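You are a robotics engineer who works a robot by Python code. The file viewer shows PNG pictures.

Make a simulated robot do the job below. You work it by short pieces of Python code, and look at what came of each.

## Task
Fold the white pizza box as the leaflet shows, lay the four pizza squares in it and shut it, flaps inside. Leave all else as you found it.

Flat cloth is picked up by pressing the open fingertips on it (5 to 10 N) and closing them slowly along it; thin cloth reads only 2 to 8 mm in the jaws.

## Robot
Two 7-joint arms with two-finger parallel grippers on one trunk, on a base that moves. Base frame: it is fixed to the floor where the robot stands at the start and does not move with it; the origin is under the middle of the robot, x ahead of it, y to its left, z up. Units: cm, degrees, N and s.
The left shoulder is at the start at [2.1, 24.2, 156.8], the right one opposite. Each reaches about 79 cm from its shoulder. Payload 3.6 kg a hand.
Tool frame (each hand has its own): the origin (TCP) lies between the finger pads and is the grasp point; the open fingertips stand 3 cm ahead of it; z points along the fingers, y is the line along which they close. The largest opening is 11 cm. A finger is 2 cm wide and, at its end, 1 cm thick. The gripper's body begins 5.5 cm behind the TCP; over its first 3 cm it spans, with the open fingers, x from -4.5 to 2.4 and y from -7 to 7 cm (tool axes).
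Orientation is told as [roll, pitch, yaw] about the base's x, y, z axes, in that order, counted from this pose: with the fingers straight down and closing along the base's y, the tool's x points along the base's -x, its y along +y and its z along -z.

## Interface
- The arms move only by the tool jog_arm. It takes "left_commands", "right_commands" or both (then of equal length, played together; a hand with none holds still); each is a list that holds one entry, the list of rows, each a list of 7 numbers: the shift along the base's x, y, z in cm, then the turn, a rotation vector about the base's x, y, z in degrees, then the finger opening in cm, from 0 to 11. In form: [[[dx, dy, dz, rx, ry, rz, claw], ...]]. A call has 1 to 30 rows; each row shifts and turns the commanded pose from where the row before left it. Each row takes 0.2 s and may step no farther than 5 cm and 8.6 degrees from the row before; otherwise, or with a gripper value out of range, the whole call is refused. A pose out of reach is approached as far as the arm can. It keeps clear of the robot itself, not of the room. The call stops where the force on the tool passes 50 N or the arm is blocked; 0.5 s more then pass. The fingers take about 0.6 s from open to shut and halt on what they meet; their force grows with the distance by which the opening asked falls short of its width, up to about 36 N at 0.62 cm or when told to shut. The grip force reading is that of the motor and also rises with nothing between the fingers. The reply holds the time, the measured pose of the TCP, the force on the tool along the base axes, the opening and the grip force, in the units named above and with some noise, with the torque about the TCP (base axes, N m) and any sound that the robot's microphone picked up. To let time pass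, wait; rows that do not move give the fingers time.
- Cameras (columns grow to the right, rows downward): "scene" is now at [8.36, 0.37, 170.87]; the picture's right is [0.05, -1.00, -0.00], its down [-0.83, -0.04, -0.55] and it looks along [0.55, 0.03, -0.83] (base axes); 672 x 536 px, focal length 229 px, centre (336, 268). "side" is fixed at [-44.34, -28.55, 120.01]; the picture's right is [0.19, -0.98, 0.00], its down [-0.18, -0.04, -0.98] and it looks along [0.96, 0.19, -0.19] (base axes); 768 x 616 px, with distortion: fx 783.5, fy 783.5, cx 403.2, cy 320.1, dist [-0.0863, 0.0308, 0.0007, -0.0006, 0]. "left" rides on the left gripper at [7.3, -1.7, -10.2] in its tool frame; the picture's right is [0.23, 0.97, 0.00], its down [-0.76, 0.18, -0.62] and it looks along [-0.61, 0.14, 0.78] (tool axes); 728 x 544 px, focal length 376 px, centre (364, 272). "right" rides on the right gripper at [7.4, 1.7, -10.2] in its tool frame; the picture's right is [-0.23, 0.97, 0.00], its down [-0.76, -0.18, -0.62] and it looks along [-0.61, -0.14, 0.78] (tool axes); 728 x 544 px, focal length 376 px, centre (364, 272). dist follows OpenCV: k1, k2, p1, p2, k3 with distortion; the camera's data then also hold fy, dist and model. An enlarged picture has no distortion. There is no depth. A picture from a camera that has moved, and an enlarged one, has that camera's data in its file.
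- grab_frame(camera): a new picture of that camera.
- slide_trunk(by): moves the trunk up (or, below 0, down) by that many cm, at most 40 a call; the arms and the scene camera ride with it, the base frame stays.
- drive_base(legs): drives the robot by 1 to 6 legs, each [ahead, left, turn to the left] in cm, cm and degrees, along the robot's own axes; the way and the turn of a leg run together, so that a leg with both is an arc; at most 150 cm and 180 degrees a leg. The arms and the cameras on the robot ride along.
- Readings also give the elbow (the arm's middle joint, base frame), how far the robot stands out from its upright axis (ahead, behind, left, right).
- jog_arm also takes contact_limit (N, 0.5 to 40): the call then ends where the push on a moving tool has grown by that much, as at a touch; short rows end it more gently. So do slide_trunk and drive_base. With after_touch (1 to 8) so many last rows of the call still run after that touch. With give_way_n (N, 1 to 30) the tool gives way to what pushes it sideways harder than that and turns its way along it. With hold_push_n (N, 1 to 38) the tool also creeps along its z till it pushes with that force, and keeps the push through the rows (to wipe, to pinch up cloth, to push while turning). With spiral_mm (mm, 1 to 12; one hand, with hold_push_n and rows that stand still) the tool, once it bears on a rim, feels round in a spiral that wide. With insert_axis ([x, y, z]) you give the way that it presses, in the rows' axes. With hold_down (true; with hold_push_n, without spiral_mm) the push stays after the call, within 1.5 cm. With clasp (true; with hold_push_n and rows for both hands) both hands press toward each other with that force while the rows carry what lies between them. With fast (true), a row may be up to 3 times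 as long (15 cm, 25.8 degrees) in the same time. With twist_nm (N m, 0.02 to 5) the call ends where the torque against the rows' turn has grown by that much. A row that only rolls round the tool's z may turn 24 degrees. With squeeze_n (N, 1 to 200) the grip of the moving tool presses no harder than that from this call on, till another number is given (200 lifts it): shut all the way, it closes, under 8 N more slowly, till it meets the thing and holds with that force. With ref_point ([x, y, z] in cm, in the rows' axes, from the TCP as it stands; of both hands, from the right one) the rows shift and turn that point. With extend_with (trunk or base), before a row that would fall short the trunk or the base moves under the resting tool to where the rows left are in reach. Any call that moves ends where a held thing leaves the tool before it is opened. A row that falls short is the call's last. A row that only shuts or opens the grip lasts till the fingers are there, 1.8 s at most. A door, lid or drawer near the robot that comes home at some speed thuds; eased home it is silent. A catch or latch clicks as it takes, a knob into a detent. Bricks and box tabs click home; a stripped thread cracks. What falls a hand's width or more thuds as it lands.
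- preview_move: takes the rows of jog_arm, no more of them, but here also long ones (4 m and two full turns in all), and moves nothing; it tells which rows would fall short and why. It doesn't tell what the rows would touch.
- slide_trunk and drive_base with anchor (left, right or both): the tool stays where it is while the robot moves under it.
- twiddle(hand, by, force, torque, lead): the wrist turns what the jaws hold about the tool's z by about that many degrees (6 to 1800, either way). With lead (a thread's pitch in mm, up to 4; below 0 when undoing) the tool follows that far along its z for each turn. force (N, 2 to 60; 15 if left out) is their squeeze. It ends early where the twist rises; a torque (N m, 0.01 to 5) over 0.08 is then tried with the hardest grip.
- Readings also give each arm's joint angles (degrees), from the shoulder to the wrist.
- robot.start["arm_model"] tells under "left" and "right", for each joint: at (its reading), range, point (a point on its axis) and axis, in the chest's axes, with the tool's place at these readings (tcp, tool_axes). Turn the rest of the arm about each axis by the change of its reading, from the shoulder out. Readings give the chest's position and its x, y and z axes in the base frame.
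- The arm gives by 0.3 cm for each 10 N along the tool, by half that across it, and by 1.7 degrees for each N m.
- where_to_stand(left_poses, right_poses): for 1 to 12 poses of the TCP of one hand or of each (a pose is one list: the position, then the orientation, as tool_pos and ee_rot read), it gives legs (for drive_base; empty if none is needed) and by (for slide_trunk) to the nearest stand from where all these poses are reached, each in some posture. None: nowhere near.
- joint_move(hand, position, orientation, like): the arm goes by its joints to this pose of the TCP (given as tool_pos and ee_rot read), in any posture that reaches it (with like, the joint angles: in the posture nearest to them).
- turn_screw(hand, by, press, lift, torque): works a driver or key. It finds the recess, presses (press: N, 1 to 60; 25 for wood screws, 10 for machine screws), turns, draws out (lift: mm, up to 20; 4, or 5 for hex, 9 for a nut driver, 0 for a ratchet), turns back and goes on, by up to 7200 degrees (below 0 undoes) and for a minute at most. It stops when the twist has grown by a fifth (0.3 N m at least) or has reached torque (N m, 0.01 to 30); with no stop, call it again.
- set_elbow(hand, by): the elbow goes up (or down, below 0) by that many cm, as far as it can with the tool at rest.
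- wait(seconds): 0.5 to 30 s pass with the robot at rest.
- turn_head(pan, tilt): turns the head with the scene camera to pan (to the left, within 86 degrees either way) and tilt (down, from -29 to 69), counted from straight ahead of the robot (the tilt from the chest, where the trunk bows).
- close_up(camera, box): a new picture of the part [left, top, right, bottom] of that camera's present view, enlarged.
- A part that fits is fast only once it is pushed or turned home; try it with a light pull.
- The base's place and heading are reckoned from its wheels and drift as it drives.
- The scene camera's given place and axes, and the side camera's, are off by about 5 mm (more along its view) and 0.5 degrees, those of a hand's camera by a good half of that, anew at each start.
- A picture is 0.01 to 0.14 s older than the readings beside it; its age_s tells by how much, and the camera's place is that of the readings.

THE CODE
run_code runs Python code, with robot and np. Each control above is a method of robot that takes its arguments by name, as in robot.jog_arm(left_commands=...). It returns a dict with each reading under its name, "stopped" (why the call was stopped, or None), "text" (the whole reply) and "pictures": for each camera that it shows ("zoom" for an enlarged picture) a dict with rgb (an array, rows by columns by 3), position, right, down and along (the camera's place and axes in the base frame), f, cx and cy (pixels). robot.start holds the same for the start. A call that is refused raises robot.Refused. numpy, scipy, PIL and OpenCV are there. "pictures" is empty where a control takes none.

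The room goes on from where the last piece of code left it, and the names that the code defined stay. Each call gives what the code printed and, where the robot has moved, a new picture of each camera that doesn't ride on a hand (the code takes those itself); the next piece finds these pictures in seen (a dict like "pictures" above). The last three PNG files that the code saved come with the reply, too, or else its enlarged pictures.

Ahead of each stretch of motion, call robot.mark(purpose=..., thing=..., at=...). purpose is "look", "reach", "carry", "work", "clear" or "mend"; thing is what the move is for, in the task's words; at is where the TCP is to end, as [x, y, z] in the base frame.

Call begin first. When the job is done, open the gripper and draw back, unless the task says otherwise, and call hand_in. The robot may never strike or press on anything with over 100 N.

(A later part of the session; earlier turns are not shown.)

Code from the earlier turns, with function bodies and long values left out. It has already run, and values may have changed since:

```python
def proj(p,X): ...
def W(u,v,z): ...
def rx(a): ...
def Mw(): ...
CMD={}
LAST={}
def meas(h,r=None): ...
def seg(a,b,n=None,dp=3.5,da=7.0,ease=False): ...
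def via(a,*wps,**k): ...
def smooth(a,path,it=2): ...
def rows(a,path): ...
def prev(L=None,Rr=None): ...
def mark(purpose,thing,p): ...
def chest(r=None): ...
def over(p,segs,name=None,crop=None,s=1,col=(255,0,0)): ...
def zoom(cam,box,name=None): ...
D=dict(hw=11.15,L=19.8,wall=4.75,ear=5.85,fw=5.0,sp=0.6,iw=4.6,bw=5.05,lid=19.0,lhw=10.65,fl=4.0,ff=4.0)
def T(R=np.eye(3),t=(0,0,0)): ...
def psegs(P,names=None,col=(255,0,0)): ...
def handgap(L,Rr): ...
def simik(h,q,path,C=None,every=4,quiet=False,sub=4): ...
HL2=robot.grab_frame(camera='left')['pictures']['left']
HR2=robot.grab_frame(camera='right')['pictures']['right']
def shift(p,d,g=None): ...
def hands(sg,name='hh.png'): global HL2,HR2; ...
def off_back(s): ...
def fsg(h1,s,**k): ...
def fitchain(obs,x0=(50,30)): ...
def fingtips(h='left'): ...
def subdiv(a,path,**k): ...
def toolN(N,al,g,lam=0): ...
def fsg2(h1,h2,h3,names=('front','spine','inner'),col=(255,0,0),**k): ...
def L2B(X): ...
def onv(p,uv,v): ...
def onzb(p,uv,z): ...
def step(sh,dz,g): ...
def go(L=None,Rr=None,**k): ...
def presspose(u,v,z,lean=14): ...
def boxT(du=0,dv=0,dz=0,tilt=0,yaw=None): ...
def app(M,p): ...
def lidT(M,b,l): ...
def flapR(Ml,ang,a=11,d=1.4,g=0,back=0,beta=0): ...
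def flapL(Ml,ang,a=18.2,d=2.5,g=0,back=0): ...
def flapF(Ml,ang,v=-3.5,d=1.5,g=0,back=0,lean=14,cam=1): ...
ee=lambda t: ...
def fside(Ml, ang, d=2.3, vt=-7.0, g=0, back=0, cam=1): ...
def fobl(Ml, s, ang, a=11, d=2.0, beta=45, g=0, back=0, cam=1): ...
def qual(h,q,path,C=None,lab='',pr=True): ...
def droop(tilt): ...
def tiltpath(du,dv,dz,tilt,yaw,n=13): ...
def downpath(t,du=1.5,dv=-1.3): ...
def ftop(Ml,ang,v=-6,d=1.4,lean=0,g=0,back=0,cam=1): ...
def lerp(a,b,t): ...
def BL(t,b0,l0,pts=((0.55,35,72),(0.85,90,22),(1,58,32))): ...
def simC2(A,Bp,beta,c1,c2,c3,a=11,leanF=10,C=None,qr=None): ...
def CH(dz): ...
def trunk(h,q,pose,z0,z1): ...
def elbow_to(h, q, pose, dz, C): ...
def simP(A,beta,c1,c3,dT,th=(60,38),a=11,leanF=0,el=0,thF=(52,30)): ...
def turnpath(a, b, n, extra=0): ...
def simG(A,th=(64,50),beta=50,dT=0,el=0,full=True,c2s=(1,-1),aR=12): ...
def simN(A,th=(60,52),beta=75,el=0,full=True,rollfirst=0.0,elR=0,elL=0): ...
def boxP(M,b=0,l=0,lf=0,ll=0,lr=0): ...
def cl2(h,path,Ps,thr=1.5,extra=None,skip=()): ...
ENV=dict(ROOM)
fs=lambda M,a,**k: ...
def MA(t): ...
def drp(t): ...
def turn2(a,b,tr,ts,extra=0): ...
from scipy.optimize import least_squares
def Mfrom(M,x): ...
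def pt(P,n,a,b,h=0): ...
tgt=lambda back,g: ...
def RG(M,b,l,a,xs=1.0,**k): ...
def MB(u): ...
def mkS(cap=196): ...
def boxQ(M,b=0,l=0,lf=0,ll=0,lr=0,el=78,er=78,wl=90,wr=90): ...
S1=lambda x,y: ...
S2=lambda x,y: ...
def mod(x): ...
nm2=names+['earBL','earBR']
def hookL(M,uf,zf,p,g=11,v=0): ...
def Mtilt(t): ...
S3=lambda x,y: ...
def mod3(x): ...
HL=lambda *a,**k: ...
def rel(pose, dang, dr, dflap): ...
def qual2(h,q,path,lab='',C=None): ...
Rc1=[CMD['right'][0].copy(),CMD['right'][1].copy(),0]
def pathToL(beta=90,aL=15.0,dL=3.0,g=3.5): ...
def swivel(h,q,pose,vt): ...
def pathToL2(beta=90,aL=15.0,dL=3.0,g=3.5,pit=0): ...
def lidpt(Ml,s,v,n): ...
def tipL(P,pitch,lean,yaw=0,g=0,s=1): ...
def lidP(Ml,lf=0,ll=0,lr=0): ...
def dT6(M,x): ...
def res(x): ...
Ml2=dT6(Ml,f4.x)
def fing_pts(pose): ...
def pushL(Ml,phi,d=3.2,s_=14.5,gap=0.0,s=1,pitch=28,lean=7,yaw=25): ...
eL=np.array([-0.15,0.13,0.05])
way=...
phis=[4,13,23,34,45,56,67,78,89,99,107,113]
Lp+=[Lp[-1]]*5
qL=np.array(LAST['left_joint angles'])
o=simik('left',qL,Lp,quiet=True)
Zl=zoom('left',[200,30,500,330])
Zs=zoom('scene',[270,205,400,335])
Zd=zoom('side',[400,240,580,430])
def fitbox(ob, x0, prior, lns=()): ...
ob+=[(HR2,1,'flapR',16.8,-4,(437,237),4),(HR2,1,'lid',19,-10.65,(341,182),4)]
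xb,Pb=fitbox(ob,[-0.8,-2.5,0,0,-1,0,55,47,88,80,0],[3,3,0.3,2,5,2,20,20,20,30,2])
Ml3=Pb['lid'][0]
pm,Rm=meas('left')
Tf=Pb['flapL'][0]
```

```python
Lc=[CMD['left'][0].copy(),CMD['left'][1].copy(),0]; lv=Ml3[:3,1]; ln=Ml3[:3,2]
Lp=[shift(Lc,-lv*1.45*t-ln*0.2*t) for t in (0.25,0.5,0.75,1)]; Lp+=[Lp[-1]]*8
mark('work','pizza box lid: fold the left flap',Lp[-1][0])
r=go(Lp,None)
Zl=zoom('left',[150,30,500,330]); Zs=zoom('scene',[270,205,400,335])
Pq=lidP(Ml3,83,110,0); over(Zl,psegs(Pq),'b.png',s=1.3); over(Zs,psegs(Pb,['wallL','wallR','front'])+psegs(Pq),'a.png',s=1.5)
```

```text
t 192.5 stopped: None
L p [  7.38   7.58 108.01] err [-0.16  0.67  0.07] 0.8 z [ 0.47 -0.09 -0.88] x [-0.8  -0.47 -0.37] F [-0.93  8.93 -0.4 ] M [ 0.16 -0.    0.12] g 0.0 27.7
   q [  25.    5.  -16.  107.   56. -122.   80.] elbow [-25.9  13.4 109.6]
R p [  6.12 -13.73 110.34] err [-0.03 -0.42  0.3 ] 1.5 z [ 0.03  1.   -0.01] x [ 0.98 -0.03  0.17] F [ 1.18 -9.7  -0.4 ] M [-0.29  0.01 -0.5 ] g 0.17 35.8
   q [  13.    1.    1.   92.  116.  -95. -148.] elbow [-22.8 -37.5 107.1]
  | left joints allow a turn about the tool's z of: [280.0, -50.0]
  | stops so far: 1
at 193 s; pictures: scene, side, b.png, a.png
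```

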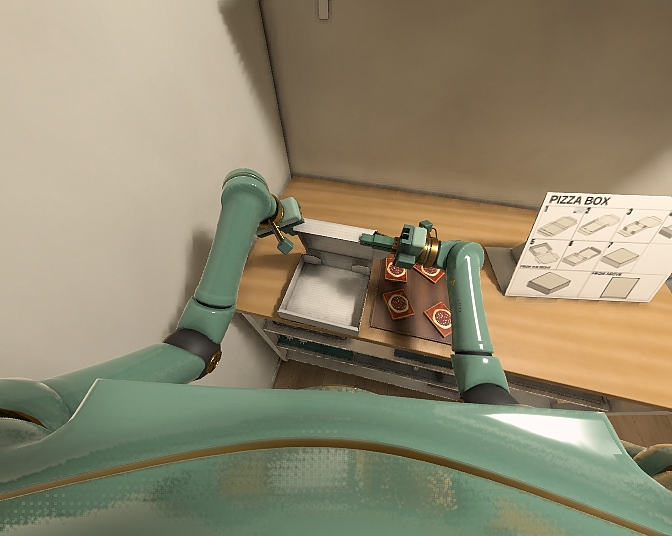

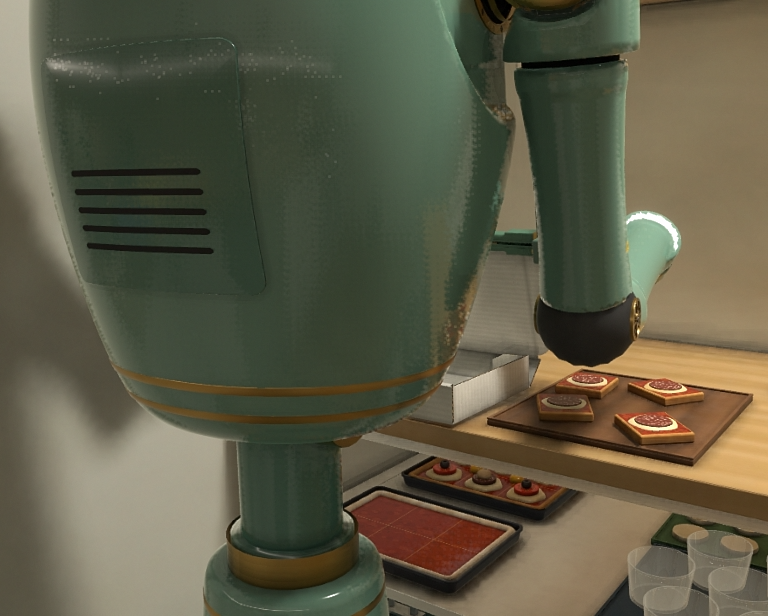

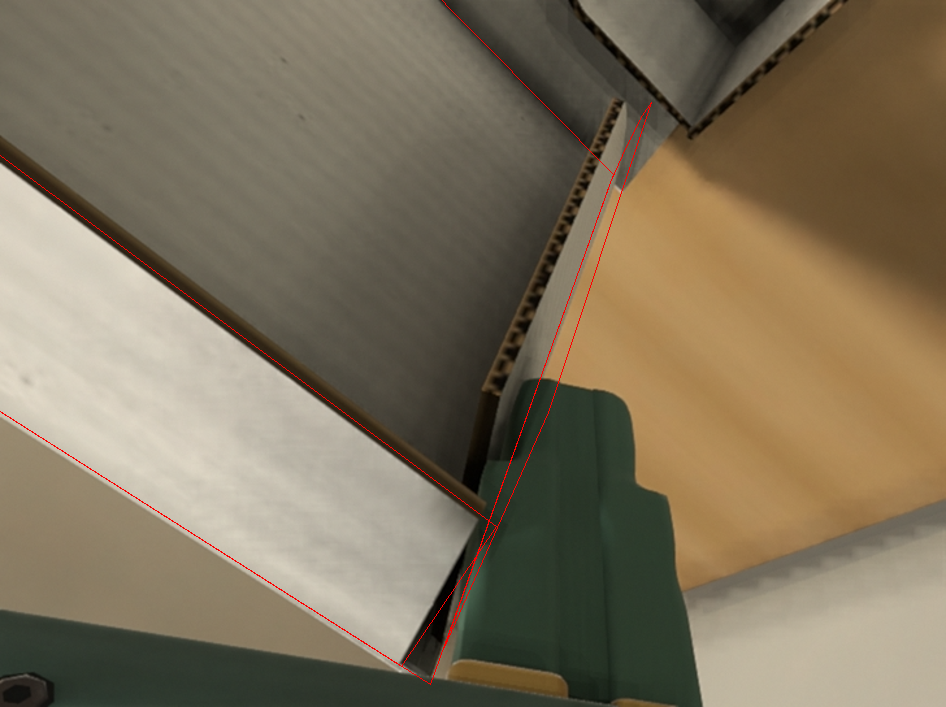

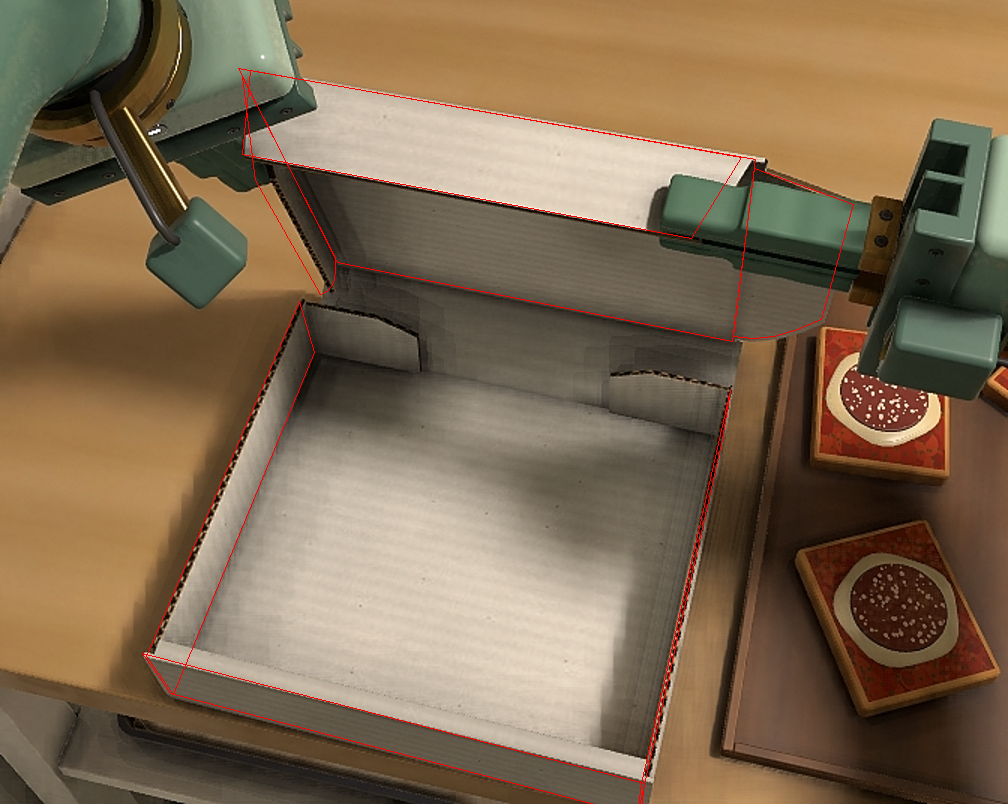

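```python
Mb=boxT(xb[0],xb[1],0,0,xb[4]); Lc=[CMD['left'][0].copy(),CMD['left'][1].copy(),0]
def floorL(M,u,v,z,p=30,yaw=10): 
    q=tipL([u,v,z+np.sin(np.radians(p))],p,0,yaw); return app(M,q)
pf=floorL(Mb,8,4,1.3)
way=[shift(Lc,lv*d_+ln*n_) for d_,n_ in ((0.9,0.05),(1.9,0.05),(2.9,0),(3.9,-0.1),(4.7,0.6),(4.9,2.8))]
rest=smooth(way[-1],via(way[-1],(way[-1][0]+[-4.3,-0.5,-3.0],None,None,2),(pf[0]+[-0.5,3.5,7],None,None,3),(pf[0],None,None,3)),1)
Rs=[x[1] for x in seg(Lc,pf,n=8)]; Lp=way+[[p[0],R,0] for p,R in zip(rest,Rs)]
Pc=boxQ(boxT(*xb[:5])@T(rx(xb[5])),xb[6],xb[7],83,68,0,el=90,er=90)
cl2('left',subdiv(Lp[3],Lp[4:],n=3),[Pc]*60,1.3,ENV,skip=('table',)); handgap(Lp,[CMD['right']]*30)
qL=np.array(LAST['left_joint angles']); o=simik('left',qL,Lp,quiet=True); qual2('left',qL,Lp)
```

```text
left near {('f-', 'flapL'): (0.37, 0), ('f+', 'base'): (1.11, 29), ('f-', 'base'): (1.16, 29)}
hand gap (12.4, 11, 'body', 'f+')
 l 14 min [   4    5  -38  105   24 -122   64] max [ 26  13 -11 120  61 -89  80] end [  5  13 -38 107  24 -89  64] bend 74 98 reach 41.3 elb [-37  15 106] vmax 17 zmin 106
        elbow-body min 30.0
at 193 s; pictures: none, as the robot has not moved
```

```python
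mark('reach','pizza box: hold the tray by its floor',Lp[-1][0])
r=go(Lp,None)
hands(psegs(Pc,nm2)); Zs=zoom('scene',[260,205,410,345]); over(Zs,psegs(Pc,nm2),'a.png',s=1.5)
Zd=zoom('side',[400,240,580,430]); over(Zd,[],'c.png',s=1.0)
```

```text
t 195.9 stopped: None
L p [-2.68  0.82 92.51] err [-0.13  0.23  0.01] 0.3 z [ 0.5  -0.02 -0.87] x [-0.86 -0.14 -0.49] F [ 0.7   0.87 -0.3 ] M [ 0.   -0.01 -0.02] g 0.0 28.0
   q [  4.  12. -37. 107.  24. -89.  64.] elbow [-37.7  14.5 106.4]
R p [  5.96 -13.34 110.31] err [-0.19 -0.03  0.27] 0.7 z [0.01 1.   0.  ] x [ 0.99 -0.01  0.17] F [0.23 0.22 0.  ] M [-0.03  0.04 -0.03] g 0.17 36.1
   q [  14.    1.    0.   91.  117.  -95. -149.] elbow [-22.7 -37.2 107. ]
  | left joints allow a turn about the tool's z of: [320.0, -50.0]
  | stops so far: 1
at 196 s; pictures: scene, side, hh.png, a.png, c.png
```

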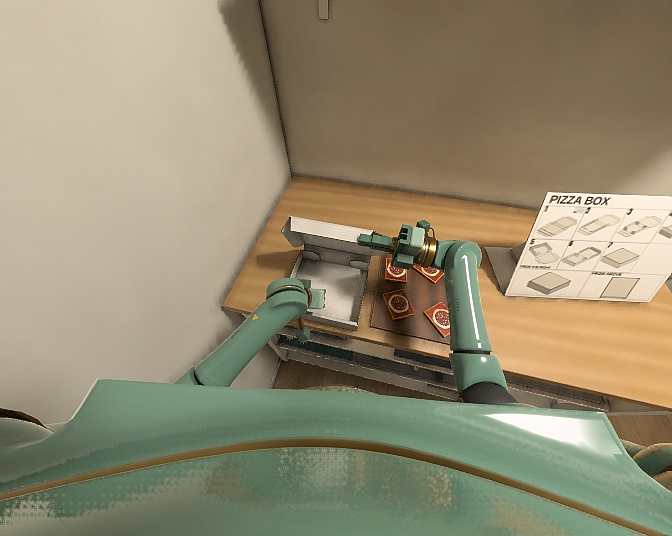

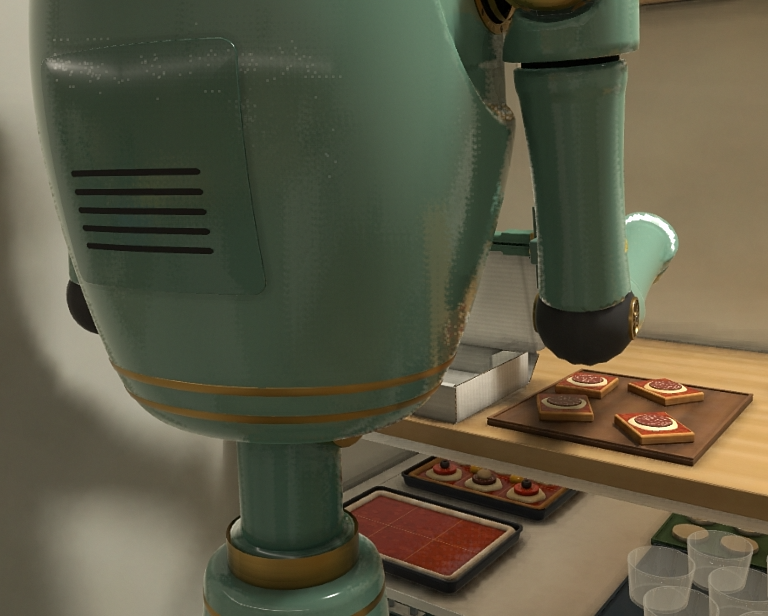

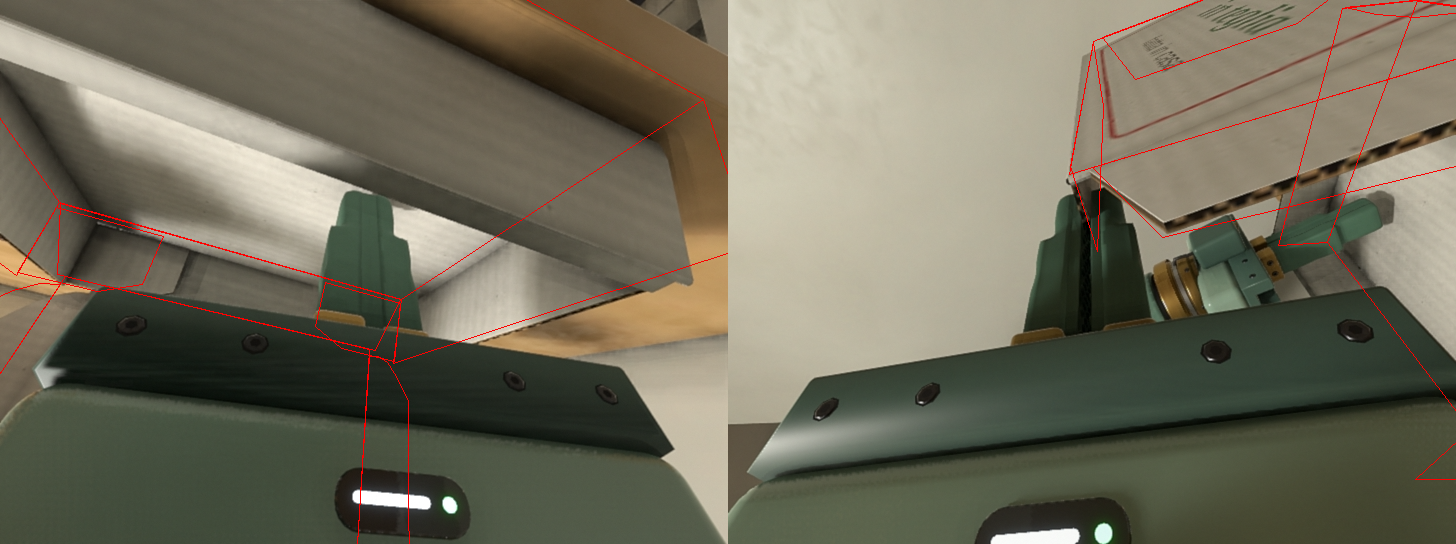

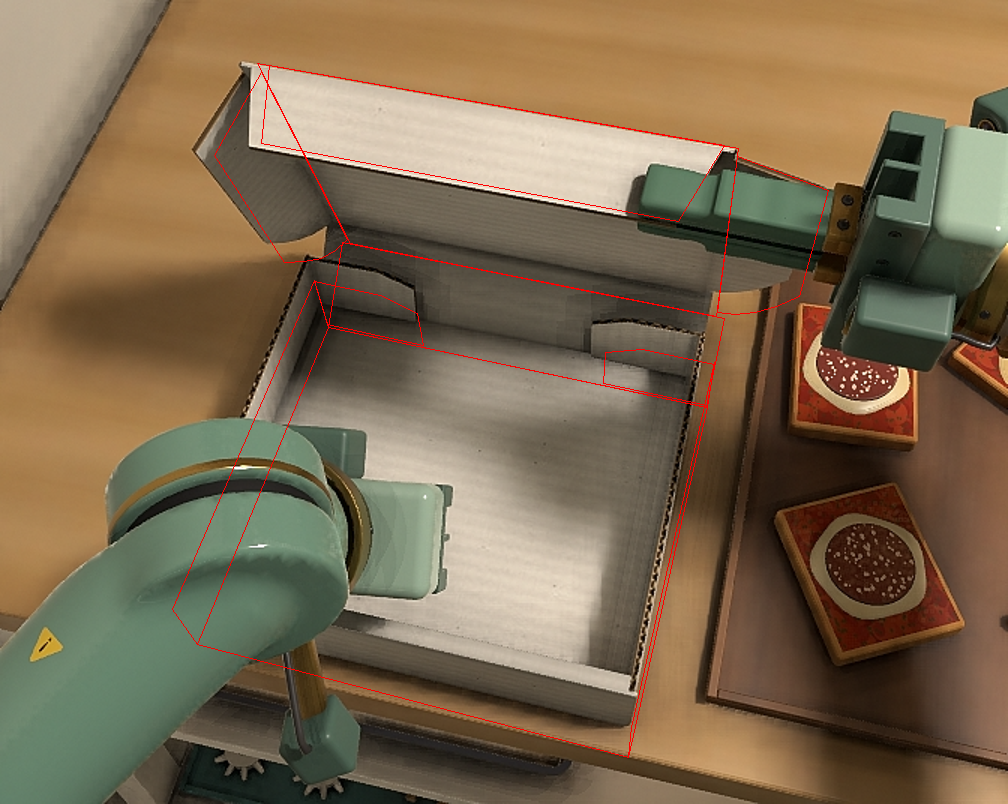

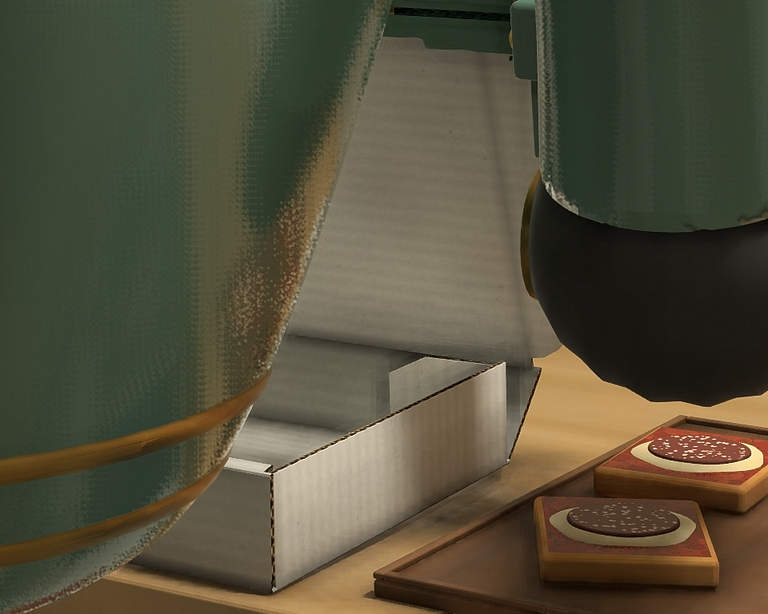

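```python
ob=[(Zs,1.5,n,a,b,px,2) for n,a,b,px in (('flapL',16.8,4,(193,150)),('flapL',4.9,4,(268,242)),('flapF',4,9,(250,147)),('lid',19,10.65,(241,64)),('lid',19,-10.65,(737,150)),('lid',0,-11.1,(716,293)),('wallL',19.8,4.75,(306,257)),('wallR',19.8,-4.75,(704,333)),('front',-5,-11.3,(637,695)),('front',0,-11.3,(631,725)),('earBL',5.85,3.55,(415,287)),('earBR',5.85,-3.55,(592,324)))]
ob+=[(HR2,1,'flapR',16.8,-4,(436,228),4),(HR2,1,'lid',19,-10.65,(341,181),4),(HL2,1,'front',-5,11.3,(692,281),4),(HL2,1,'front',0,11.3,(667,147),5)]
xb,Pb=fitbox(ob,[0.8,-1.6,0,2,-1,0,48,58,83,66,0],[3,3,0.15,2,5,2,20,20,20,30,2])
Mb=boxT(xb[0],xb[1],0,0,xb[4]); piv=(Mb@[D['L'],0,0,1])[:3]; av=Mb[:3,1]
def crease_polar(pose):
    d=pose[0]+3*pose[1][:,0]-piv; d=d-av*(d@av); return np.linalg.norm(d).round(2),np.degrees(np.arctan2(d[2],d@Mb[:3,0])).round(1)
print('R now',crease_polar(CMD['right']),crease_polar(list(meas('right'))),'at the first crease',crease_polar(Rc1))
for b,l in ((77,33),(88,33),(45,50)): print(b,l,crease_polar(fs(lidT(Mb,b,l),80)))
eL=np.array([-0.12,0.2,0]); FL=lambda u,z,p,g,v=-2.0: shift(hookL(Mb,u-D['L'],z,p,g=g,v=v),-eL)
Lp=via(CMD['left'],tuple(FL(10.2,1.3,35,8.0))+(3,),tuple(FL(10.5,0.5,36,9.5))+(1,),tuple(FL(10.5,-0.4,36,9.5))+(3,))
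cl2('left',Lp,[boxQ(Mb,88,33,80,66,0,el=90,er=90)]*30,1.8,ENV,skip=('table','base')); qual2('left',LAST['left_joint angles'],Lp)
```

```text
fit [ 0.78 -1.82 -0.29  2.77 -0.77 -0.39 50.4  56.36 79.56 60.24 -0.25]
 res [ 0.7 -0.  -0.6 -0.2  0.3 -0.1  1.2  0.1 -1.5  0.4 -0.5  0.3  1.2 -0.6  1.1  0.3  0.2 -1.9  0.  -1.5 -0.9  0.2  2.2  0.2 -0.4  0.2  0.1 -0.3  2.3
  0.8  0.  -0.9 -0.  -0.1 -2.   0.4  0.  -0.2  0.1 -0.1 -0.2 -0.2 -0.1]
R now (np.float64(22.63), np.float64(97.7)) (np.float64(22.95), np.float64(98.1)) at the first crease (np.float64(23.87), np.float64(102.2))
77 33 (np.float64(23.4), np.float64(103.2))
88 33 (np.float64(23.4), np.float64(114.2))
45 50 (np.float64(22.58), np.float64(85.1))
left near {('wrist', 'flapF'): (1.59, 2), ('cam', 'front'): (1.5, 6), ('cam', 'spine'): (1.49, 6)}
 l 7 min [  7   5 -46  91  12 -87  61] max [ 13  10 -40 103  21 -78  63] end [ 13   6 -46  91  12 -78  61] bend 65 73 reach 46.1 elb [-33  12 107] vmax 13 zmin 106
        elbow-body min 27.3
at 196 s; pictures: none, as the robot has not moved
```

```python
Rc2=[CMD['right'][0].copy(),CMD['right'][1].copy(),0]
Lp=via(CMD['left'],tuple(FL(9.8,1.4,35,8.0))+(3,),tuple(FL(10.3,0.6,36,9.5))+(1,),tuple(FL(10.3,-0.55,36,9.5))+(3,)); Lp+=[Lp[-1]]*9
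tt=np.interp(np.arange(1,17),[0,6,7,13,14,16],[0,0,0.07,0.94,1,1])
Rp=[rel(Rc2,15.3*t,1.2*t**0.8,6*t) for t in tt]
qual2('right',LAST['right_joint angles'],Rp); handgap(Lp,Rp); prev(Lp,Rp)
mark('work','pizza box: crease the back wall upright',Rp[-1][0])
r=go(Lp,Rp)
Pq=boxQ(Mb,87,34,76,60,0,el=90,er=90); hands(psegs(Pq,nm2))
Zd=zoom('side',[400,240,580,430]); Zd['cx']-=7; Zd['cy']-=6; over(Zd,psegs(Pq,['wallR','back','lid','earBR']),'b.png',s=1.1)
Zs=zoom('scene',[255,215,415,345]); over(Zs,psegs(Pq,nm2),'a.png',s=1.4)
```

```text
r 16 min [   3   -1    0   89  115  -96 -153] max [  14    1    0  102  118  -95 -148] end [   3   -1    0  102  115  -96 -153] bend 79 79 reach 46.8 elb [-28 -37 106] vmax -37 zmin 106
        elbow-body min 24.5
hand gap (3.23, 13, 'wrist', 'f+')
preview: 16 every row is in reach
t 199.2 stopped: None
L p [ 1.74 -4.95 91.42] err [-0.18  0.2   0.86] 0.5 z [ 0.59 -0.01 -0.8 ] x [-0.8   0.01 -0.59] F [-4.73 -0.97 19.5 ] M [ 0.1  -0.07 -0.08] g 9.55 0.1
   q [ 12.   7. -46.  94.  12. -78.  61.] elbow [-33.1  11.9 106.3]
R p [ -0.18 -13.37 109.2 ] err [-0.12 -0.14 -0.05] 0.6 z [ 0.02  1.   -0.  ] x [ 0.96 -0.02  0.27] F [ 5.89 -0.58 -9.9 ] M [-0.07  0.28 -0.28] g 0.17 35.7
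   q [   2.   -2.    0.  102.  115.  -95. -154.] elbow [-28.8 -37.1 105.7]
  | left joints allow a turn about the tool's z of: [320.0, -40.0]
  | right joints allow a turn about the tool's z of: [360.0, -20.0]
  | stops so far: 1
at 199 s; pictures: scene, side, hh.png, b.png, a.png
```

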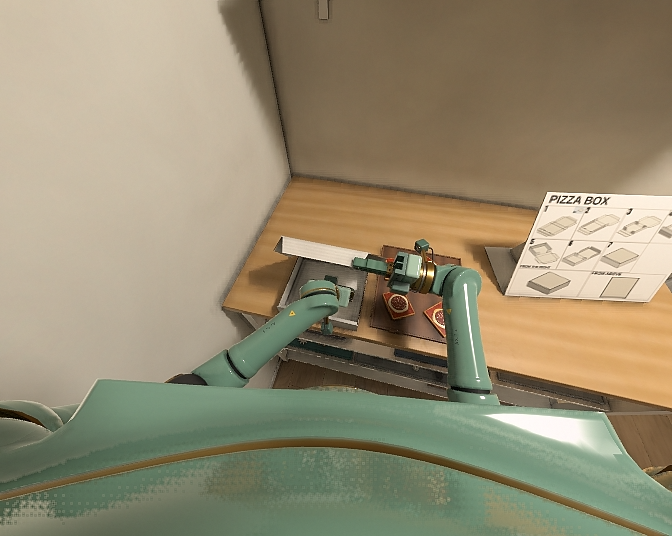

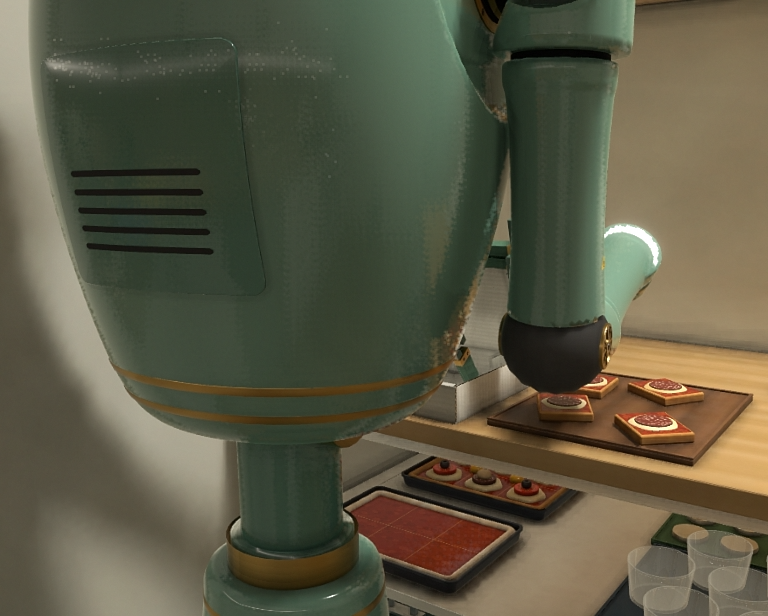

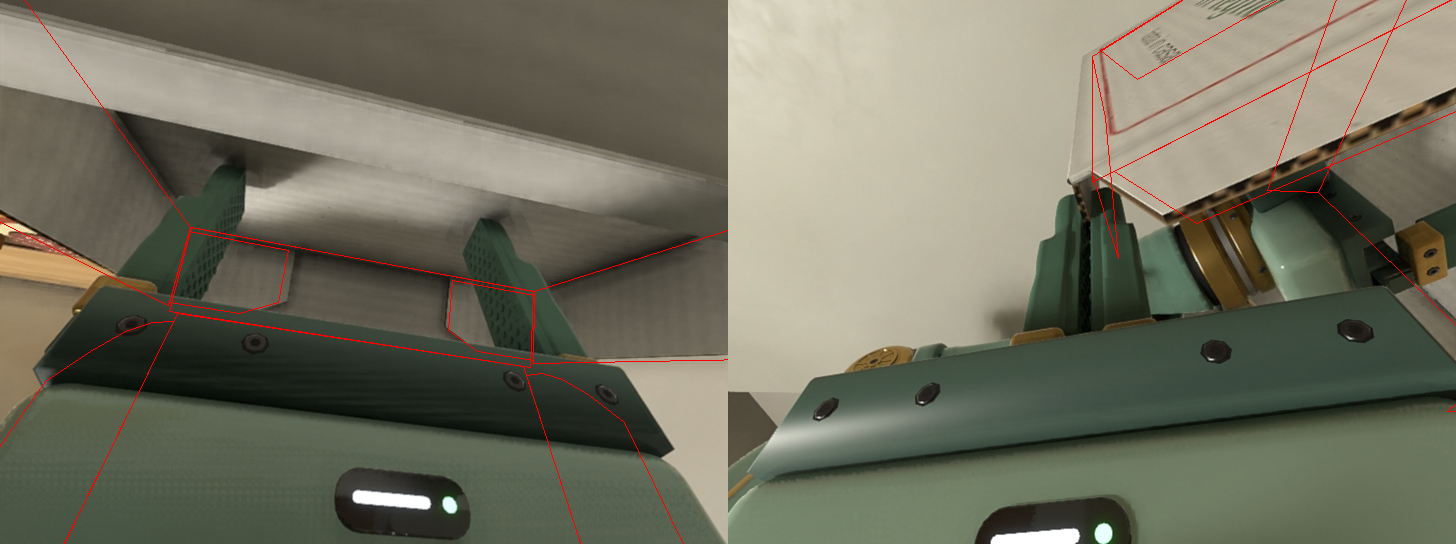

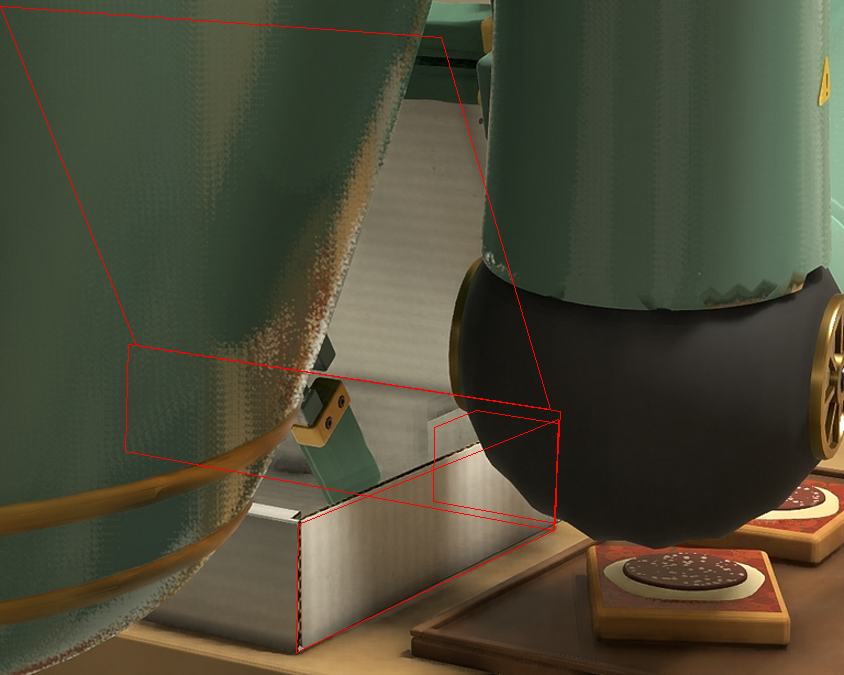

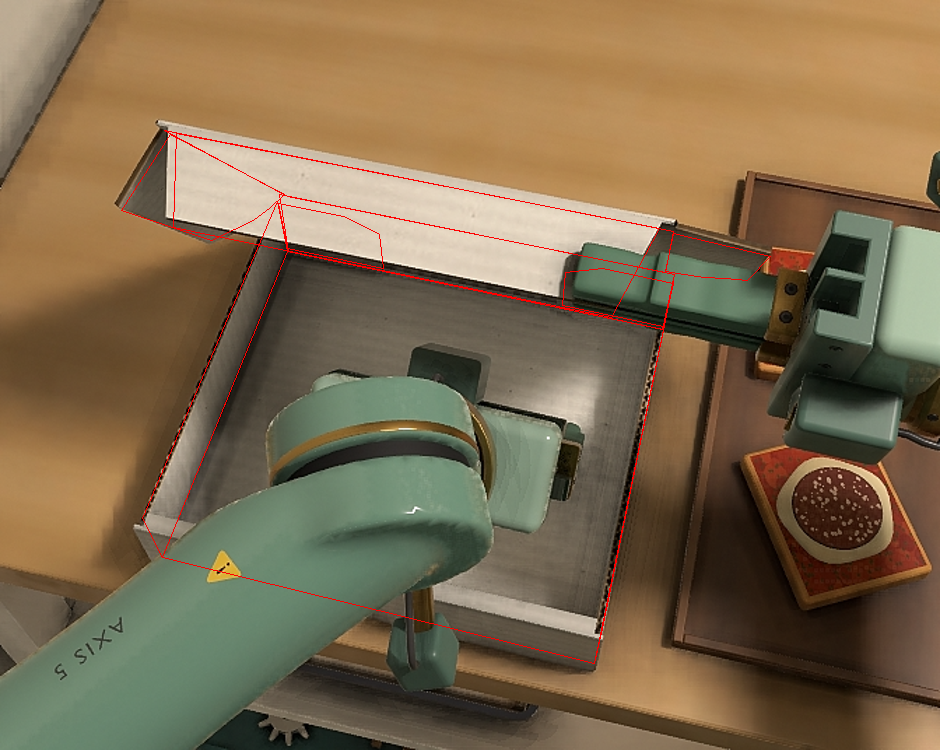

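```python
mark('work','pizza box: hold the back wall crease',CMD['right'][0])
for s_ in (1.0,4.0,4.0):
    r=robot.wait(seconds=s_); LAST.update({k:v for k,v in r.items() if k!='pictures'})
    print(r['time'],Mw().T@np.array(r['right_contact_force']),Mw().T@np.array(r['right_moment']),Mw().T@np.array(r['left_contact_force']),meas('right')[0])
```

```text
200.2 [ 5.27 -0.21 -9.2 ] [-0.06  0.31 -0.24] [-4.35 -0.36 18.9 ] [ -0.18 -13.37 109.2 ]
204.2 [ 5.52  0.46 -9.8 ] [-0.04  0.31 -0.23] [-4.46 -1.07 18.7 ] [ -0.2  -13.37 109.16]
208.2 [ 5.71 -0.44 -8.9 ] [-0.02  0.35 -0.27] [-4.65  0.05 18.8 ] [ -0.21 -13.36 109.16]
at 208 s; pictures: scene, side
```

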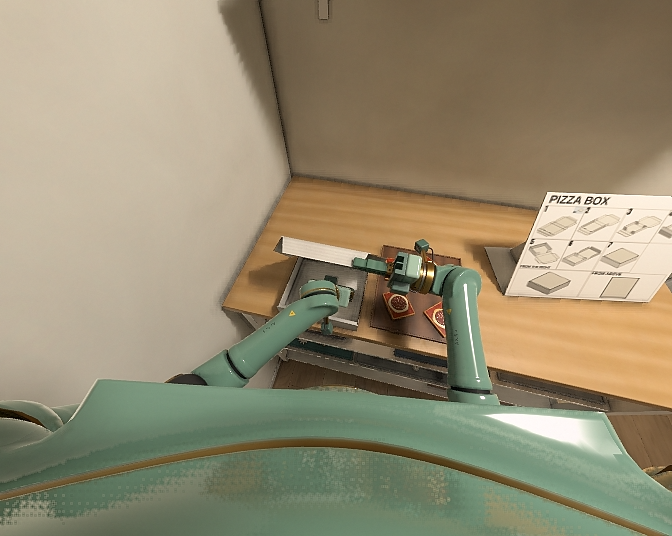

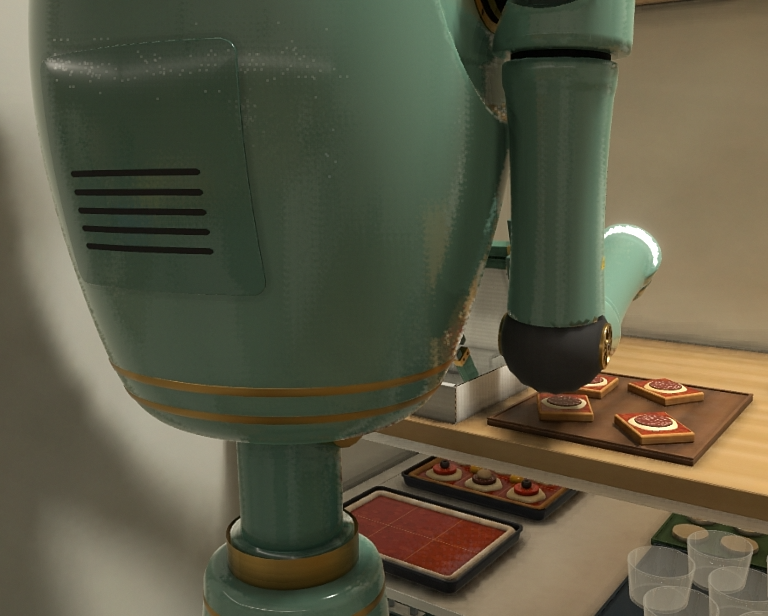

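```python
Rc3=[CMD['right'][0].copy(),CMD['right'][1].copy(),0]; print(crease_polar(Rc3))
tt=np.interp(np.arange(1,9),[0,1,7,8],[0,0.08,0.93,1])
Rback=[rel(Rc3,-25.5*t,-1.05*t**1.3,-21*t) for t in tt]; print(crease_polar(Rback[-1]))
a0=Rback[-1]; Rrel=[[a0[0],a0[1],1.6],[a0[0]-0.8*a0[1][:,2],a0[1],3.0],[a0[0]-3*a0[1][:,2],a0[1],3.5],[a0[0]-5.5*a0[1][:,2],a0[1],3.5]]
Mlr=lidT(Mb,48,49); Pr=lambda lr: boxQ(Mb,48,49,78,60,lr,el=90,er=90)
qR=np.array(LAST['right_joint angles'])
for beta,a_,d_ in ((62,14,2.6),(55,13.5,2.4)):
    print('== beta',beta)
    p0=fobl(Mlr,-1,0,a_,d_,beta,back=5,cam=-1,g=3.5); p1=fobl(Mlr,-1,0,a_,d_,beta,cam=-1,g=0)
    F=np.linspace(0,118,16); fold=[fobl(Mlr,-1,x,a_,d_,beta,cam=-1) for x in F]
    cl2('right',fold,[Pr(x) for x in F],1.3,ENV,skip=('flapR',)); handgap([CMD['left']]*16,fold)
    tr_=via(Rrel[-1],p0); cl2('right',tr_,[Pr(0)]*40,1.5,ENV)
    q=qual2('right',qR,Rback+Rrel+tr_,lab='to')
    for el in (0,4,7):
        q2=elbow_to('right',q,p0,el,chest()); qual2('right',q2,[p1]+fold,lab='fold el%d'%el)
```

```text
(np.float64(23.83), np.float64(113.0))
(np.float64(22.78), np.float64(87.5))
== beta 62
right near {('f+', 'flapF'): (-0.01, 15), ('f-', 'flapF'): (0.13, 15), ('f+', 'lid'): (0.9, 15), ('body', 'flapF'): (0.88, 15)}
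hand gap (1.4, 11, 'wrist', 'cam')
right near {('f+', 'flapR'): (1.48, 6), ('f-', 'flapR'): (1.38, 8)}
to r 26 min [   4   -1  -29   81   87 -117 -151] max [ 43  24   1 105 127 -85  -2] end [  43   24  -29   97   96 -117   -2] bend 71 95 reach 49.5 elb [ -9 -46 117] vmax -37 zmin 106
        elbow-body min 25.0
fold el0 r 17 min [  24  -19  -32   90    9 -127  -10] max [  40   19  -27  110   87 -107  104] end [  26  -19  -27   90    9 -127  104] bend 88 101 reach 46.5 elb [-20 -25 112] vmax -25 zmin 109
        elbow-body min 21.7
fold el4 r 17 min [  32  -10  -47   90   30 -138   -9] max [ 48  29 -38 110  91 -93 121] end [  32  -10  -38   90   30 -138  121] bend 77 107 reach 46.5 elb [-16 -29 112] vmax -29 zmin 111
        elbow-body min 26.8
fold el7 r 17 min [  39   -3  -58   90   46 -143  -10] max [ 54  35 -47 110  94 -84 135] end [  39   -3  -47   90   46 -143  135] bend 70 110 reach 46.5 elb [-13 -31 113] vmax -31 zmin 113
        elbow-body min 31.1
== beta 55
right near {('f+', 'flapF'): (0.34, 15), ('f+', 'lid'): (0.78, 15), ('f-', 'flapF'): (0.79, 15), ('body', 'flapF'): (0.29, 15), ('f-', 'lid'): (1.25, 15)}
hand gap (0.22, 13, 'wrist', 'cam')
right near {('f-', 'flapR'): (1.06, 7)}
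to r 26 min [   4   -1  -26   81   91 -108 -151] max [ 39  26   1 103 127 -85 -11] end [  39   26  -26   97   97 -108  -11] bend 71 89 reach 49.5 elb [-10 -47 116] vmax -37 zmin 106
        elbow-body min 25.0
fold el0 r 17 min [  17  -24  -30   89  -11 -114  -17] max [ 37  20 -25 112  88 -97  94] end [  21  -24  -25   89  -11 -114   94] bend 80 92 reach 46.8 elb [-23 -23 111] vmax -23 zmin 108
        elbow-body min 18.2
fold el4 r 17 min [  24  -15  -42   89    6 -124  -18] max [ 44  31 -34 112  93 -83 108] end [  26  -15  -34   89    6 -124  108] bend 70 100 reach 46.8 elb [-19 -26 111] vmax -26 zmin 109
        elbow-body min 22.7
fold el7 r 17 min [  30  -10  -53   89   18 -131  -18] max [ 51  36 -41 112  95 -74 119] end [  30  -10  -41   89   18 -131  119] bend 62 104 reach 46.8 elb [-17 -29 111] vmax -29 zmin 110
        elbow-body min 26.0
at 208 s; pictures: none, as the robot has not moved
```

```python
beta,a_,d_=67,14.2,2.8
fold=[fobl(Mlr,-1,x,a_,d_,beta,cam=-1) for x in np.linspace(0,112,16)]
cl2('right',fold,[Pr(x) for x in np.linspace(0,112,16)],1.3,ENV,skip=('flapR',)); handgap([CMD['left']]*16,fold)
p0=fobl(Mlr,-1,0,a_,d_,beta,back=5.3,cam=-1,g=4.0)
tr_=seg(Rrel[-1],p0,n=15); tr_=[shift(p,[0,-1.3*np.sin(np.pi*(i+1)/15),0]) for i,p in enumerate(tr_)]
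Rp=Rback+Rrel+tr_
for dl in (-10,0,10): cl2('right',tr_,[boxQ(Mb,48+dl/2,49+dl/2,78,60,0,el=90,er=90)]*40,1.2,ENV)
L_=CMD['left']; Lp=seg(L_,shift(L_,[0.05,0,0.42]),n=7); Lp+=[Lp[-1]]*(len(Rp)-7)
print(np.linalg.norm(np.array(rows(CMD['right'],Rp))[:,3:6],axis=1).max()); qual2('right',qR,Rp)
mark('reach','pizza box lid: right flap',Rp[-1][0])
r=go(Lp,Rp)
hands(psegs(Pr(0),nm2))
Zd=zoom('side',[420,190,620,430]); over(Zd,psegs(Pr(0),['wallR','back','lid','flapR','flapF']),'b.png',s=1.1)
Zs=zoom('scene',[260,180,440,345]); over(Zs,psegs(Pr(0),nm2),'a.png',s=1.5)
```

```text
right near {('f+', 'flapF'): (-0.08, 14), ('f-', 'flapF'): (-0.07, 15), ('f+', 'lid'): (1.22, 15)}
hand gap (2.35, 12, 'wrist', 'cam')
right near {}
right near {}
right near {('f+', 'flapR'): (-0.15, 0)}
6.598217634011987
 r 27 min [   4   -1  -33   81   86 -122 -151] max [ 47  24   1 107 127 -85   4] end [  47   23  -33   97   98 -122    4] bend 71 98 reach 49.5 elb [ -8 -45 118] vmax -37 zmin 106
        elbow-body min 25.0
t 214.3 stopped: None
L p [ 1.92 -5.05 91.25] err [-0.05  0.1   0.27] 0.2 z [ 0.59 -0.01 -0.81] x [-0.81  0.01 -0.59] F [-0.38  0.59  5.2 ] M [ 0.   -0.03  0.03] g 9.55 0.1
   q [ 12.   6. -46.  94.  12. -79.  61.] elbow [-33.2  11.7 106.1]
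R p [ 12.6  -19.77 113.57] err [-0.17  0.02  0.04] 0.5 z [ 0.12  0.38 -0.92] x [ 0.04 -0.92 -0.38] F [-0.33  0.95  0.7 ] M [ 0.01  0.   -0.01] g 3.97 0.0
   q [  47.   24.  -34.   97.   98. -122.    5.] elbow [ -7.5 -45.5 118. ]
  | left joints allow a turn about the tool's z of: [320.0, -40.0]
  | right joints allow a turn about the tool's z of: [170.0, -180.0]
  | stops so far: 1
at 214 s; pictures: scene, side, hh.png, b.png, a.png
```

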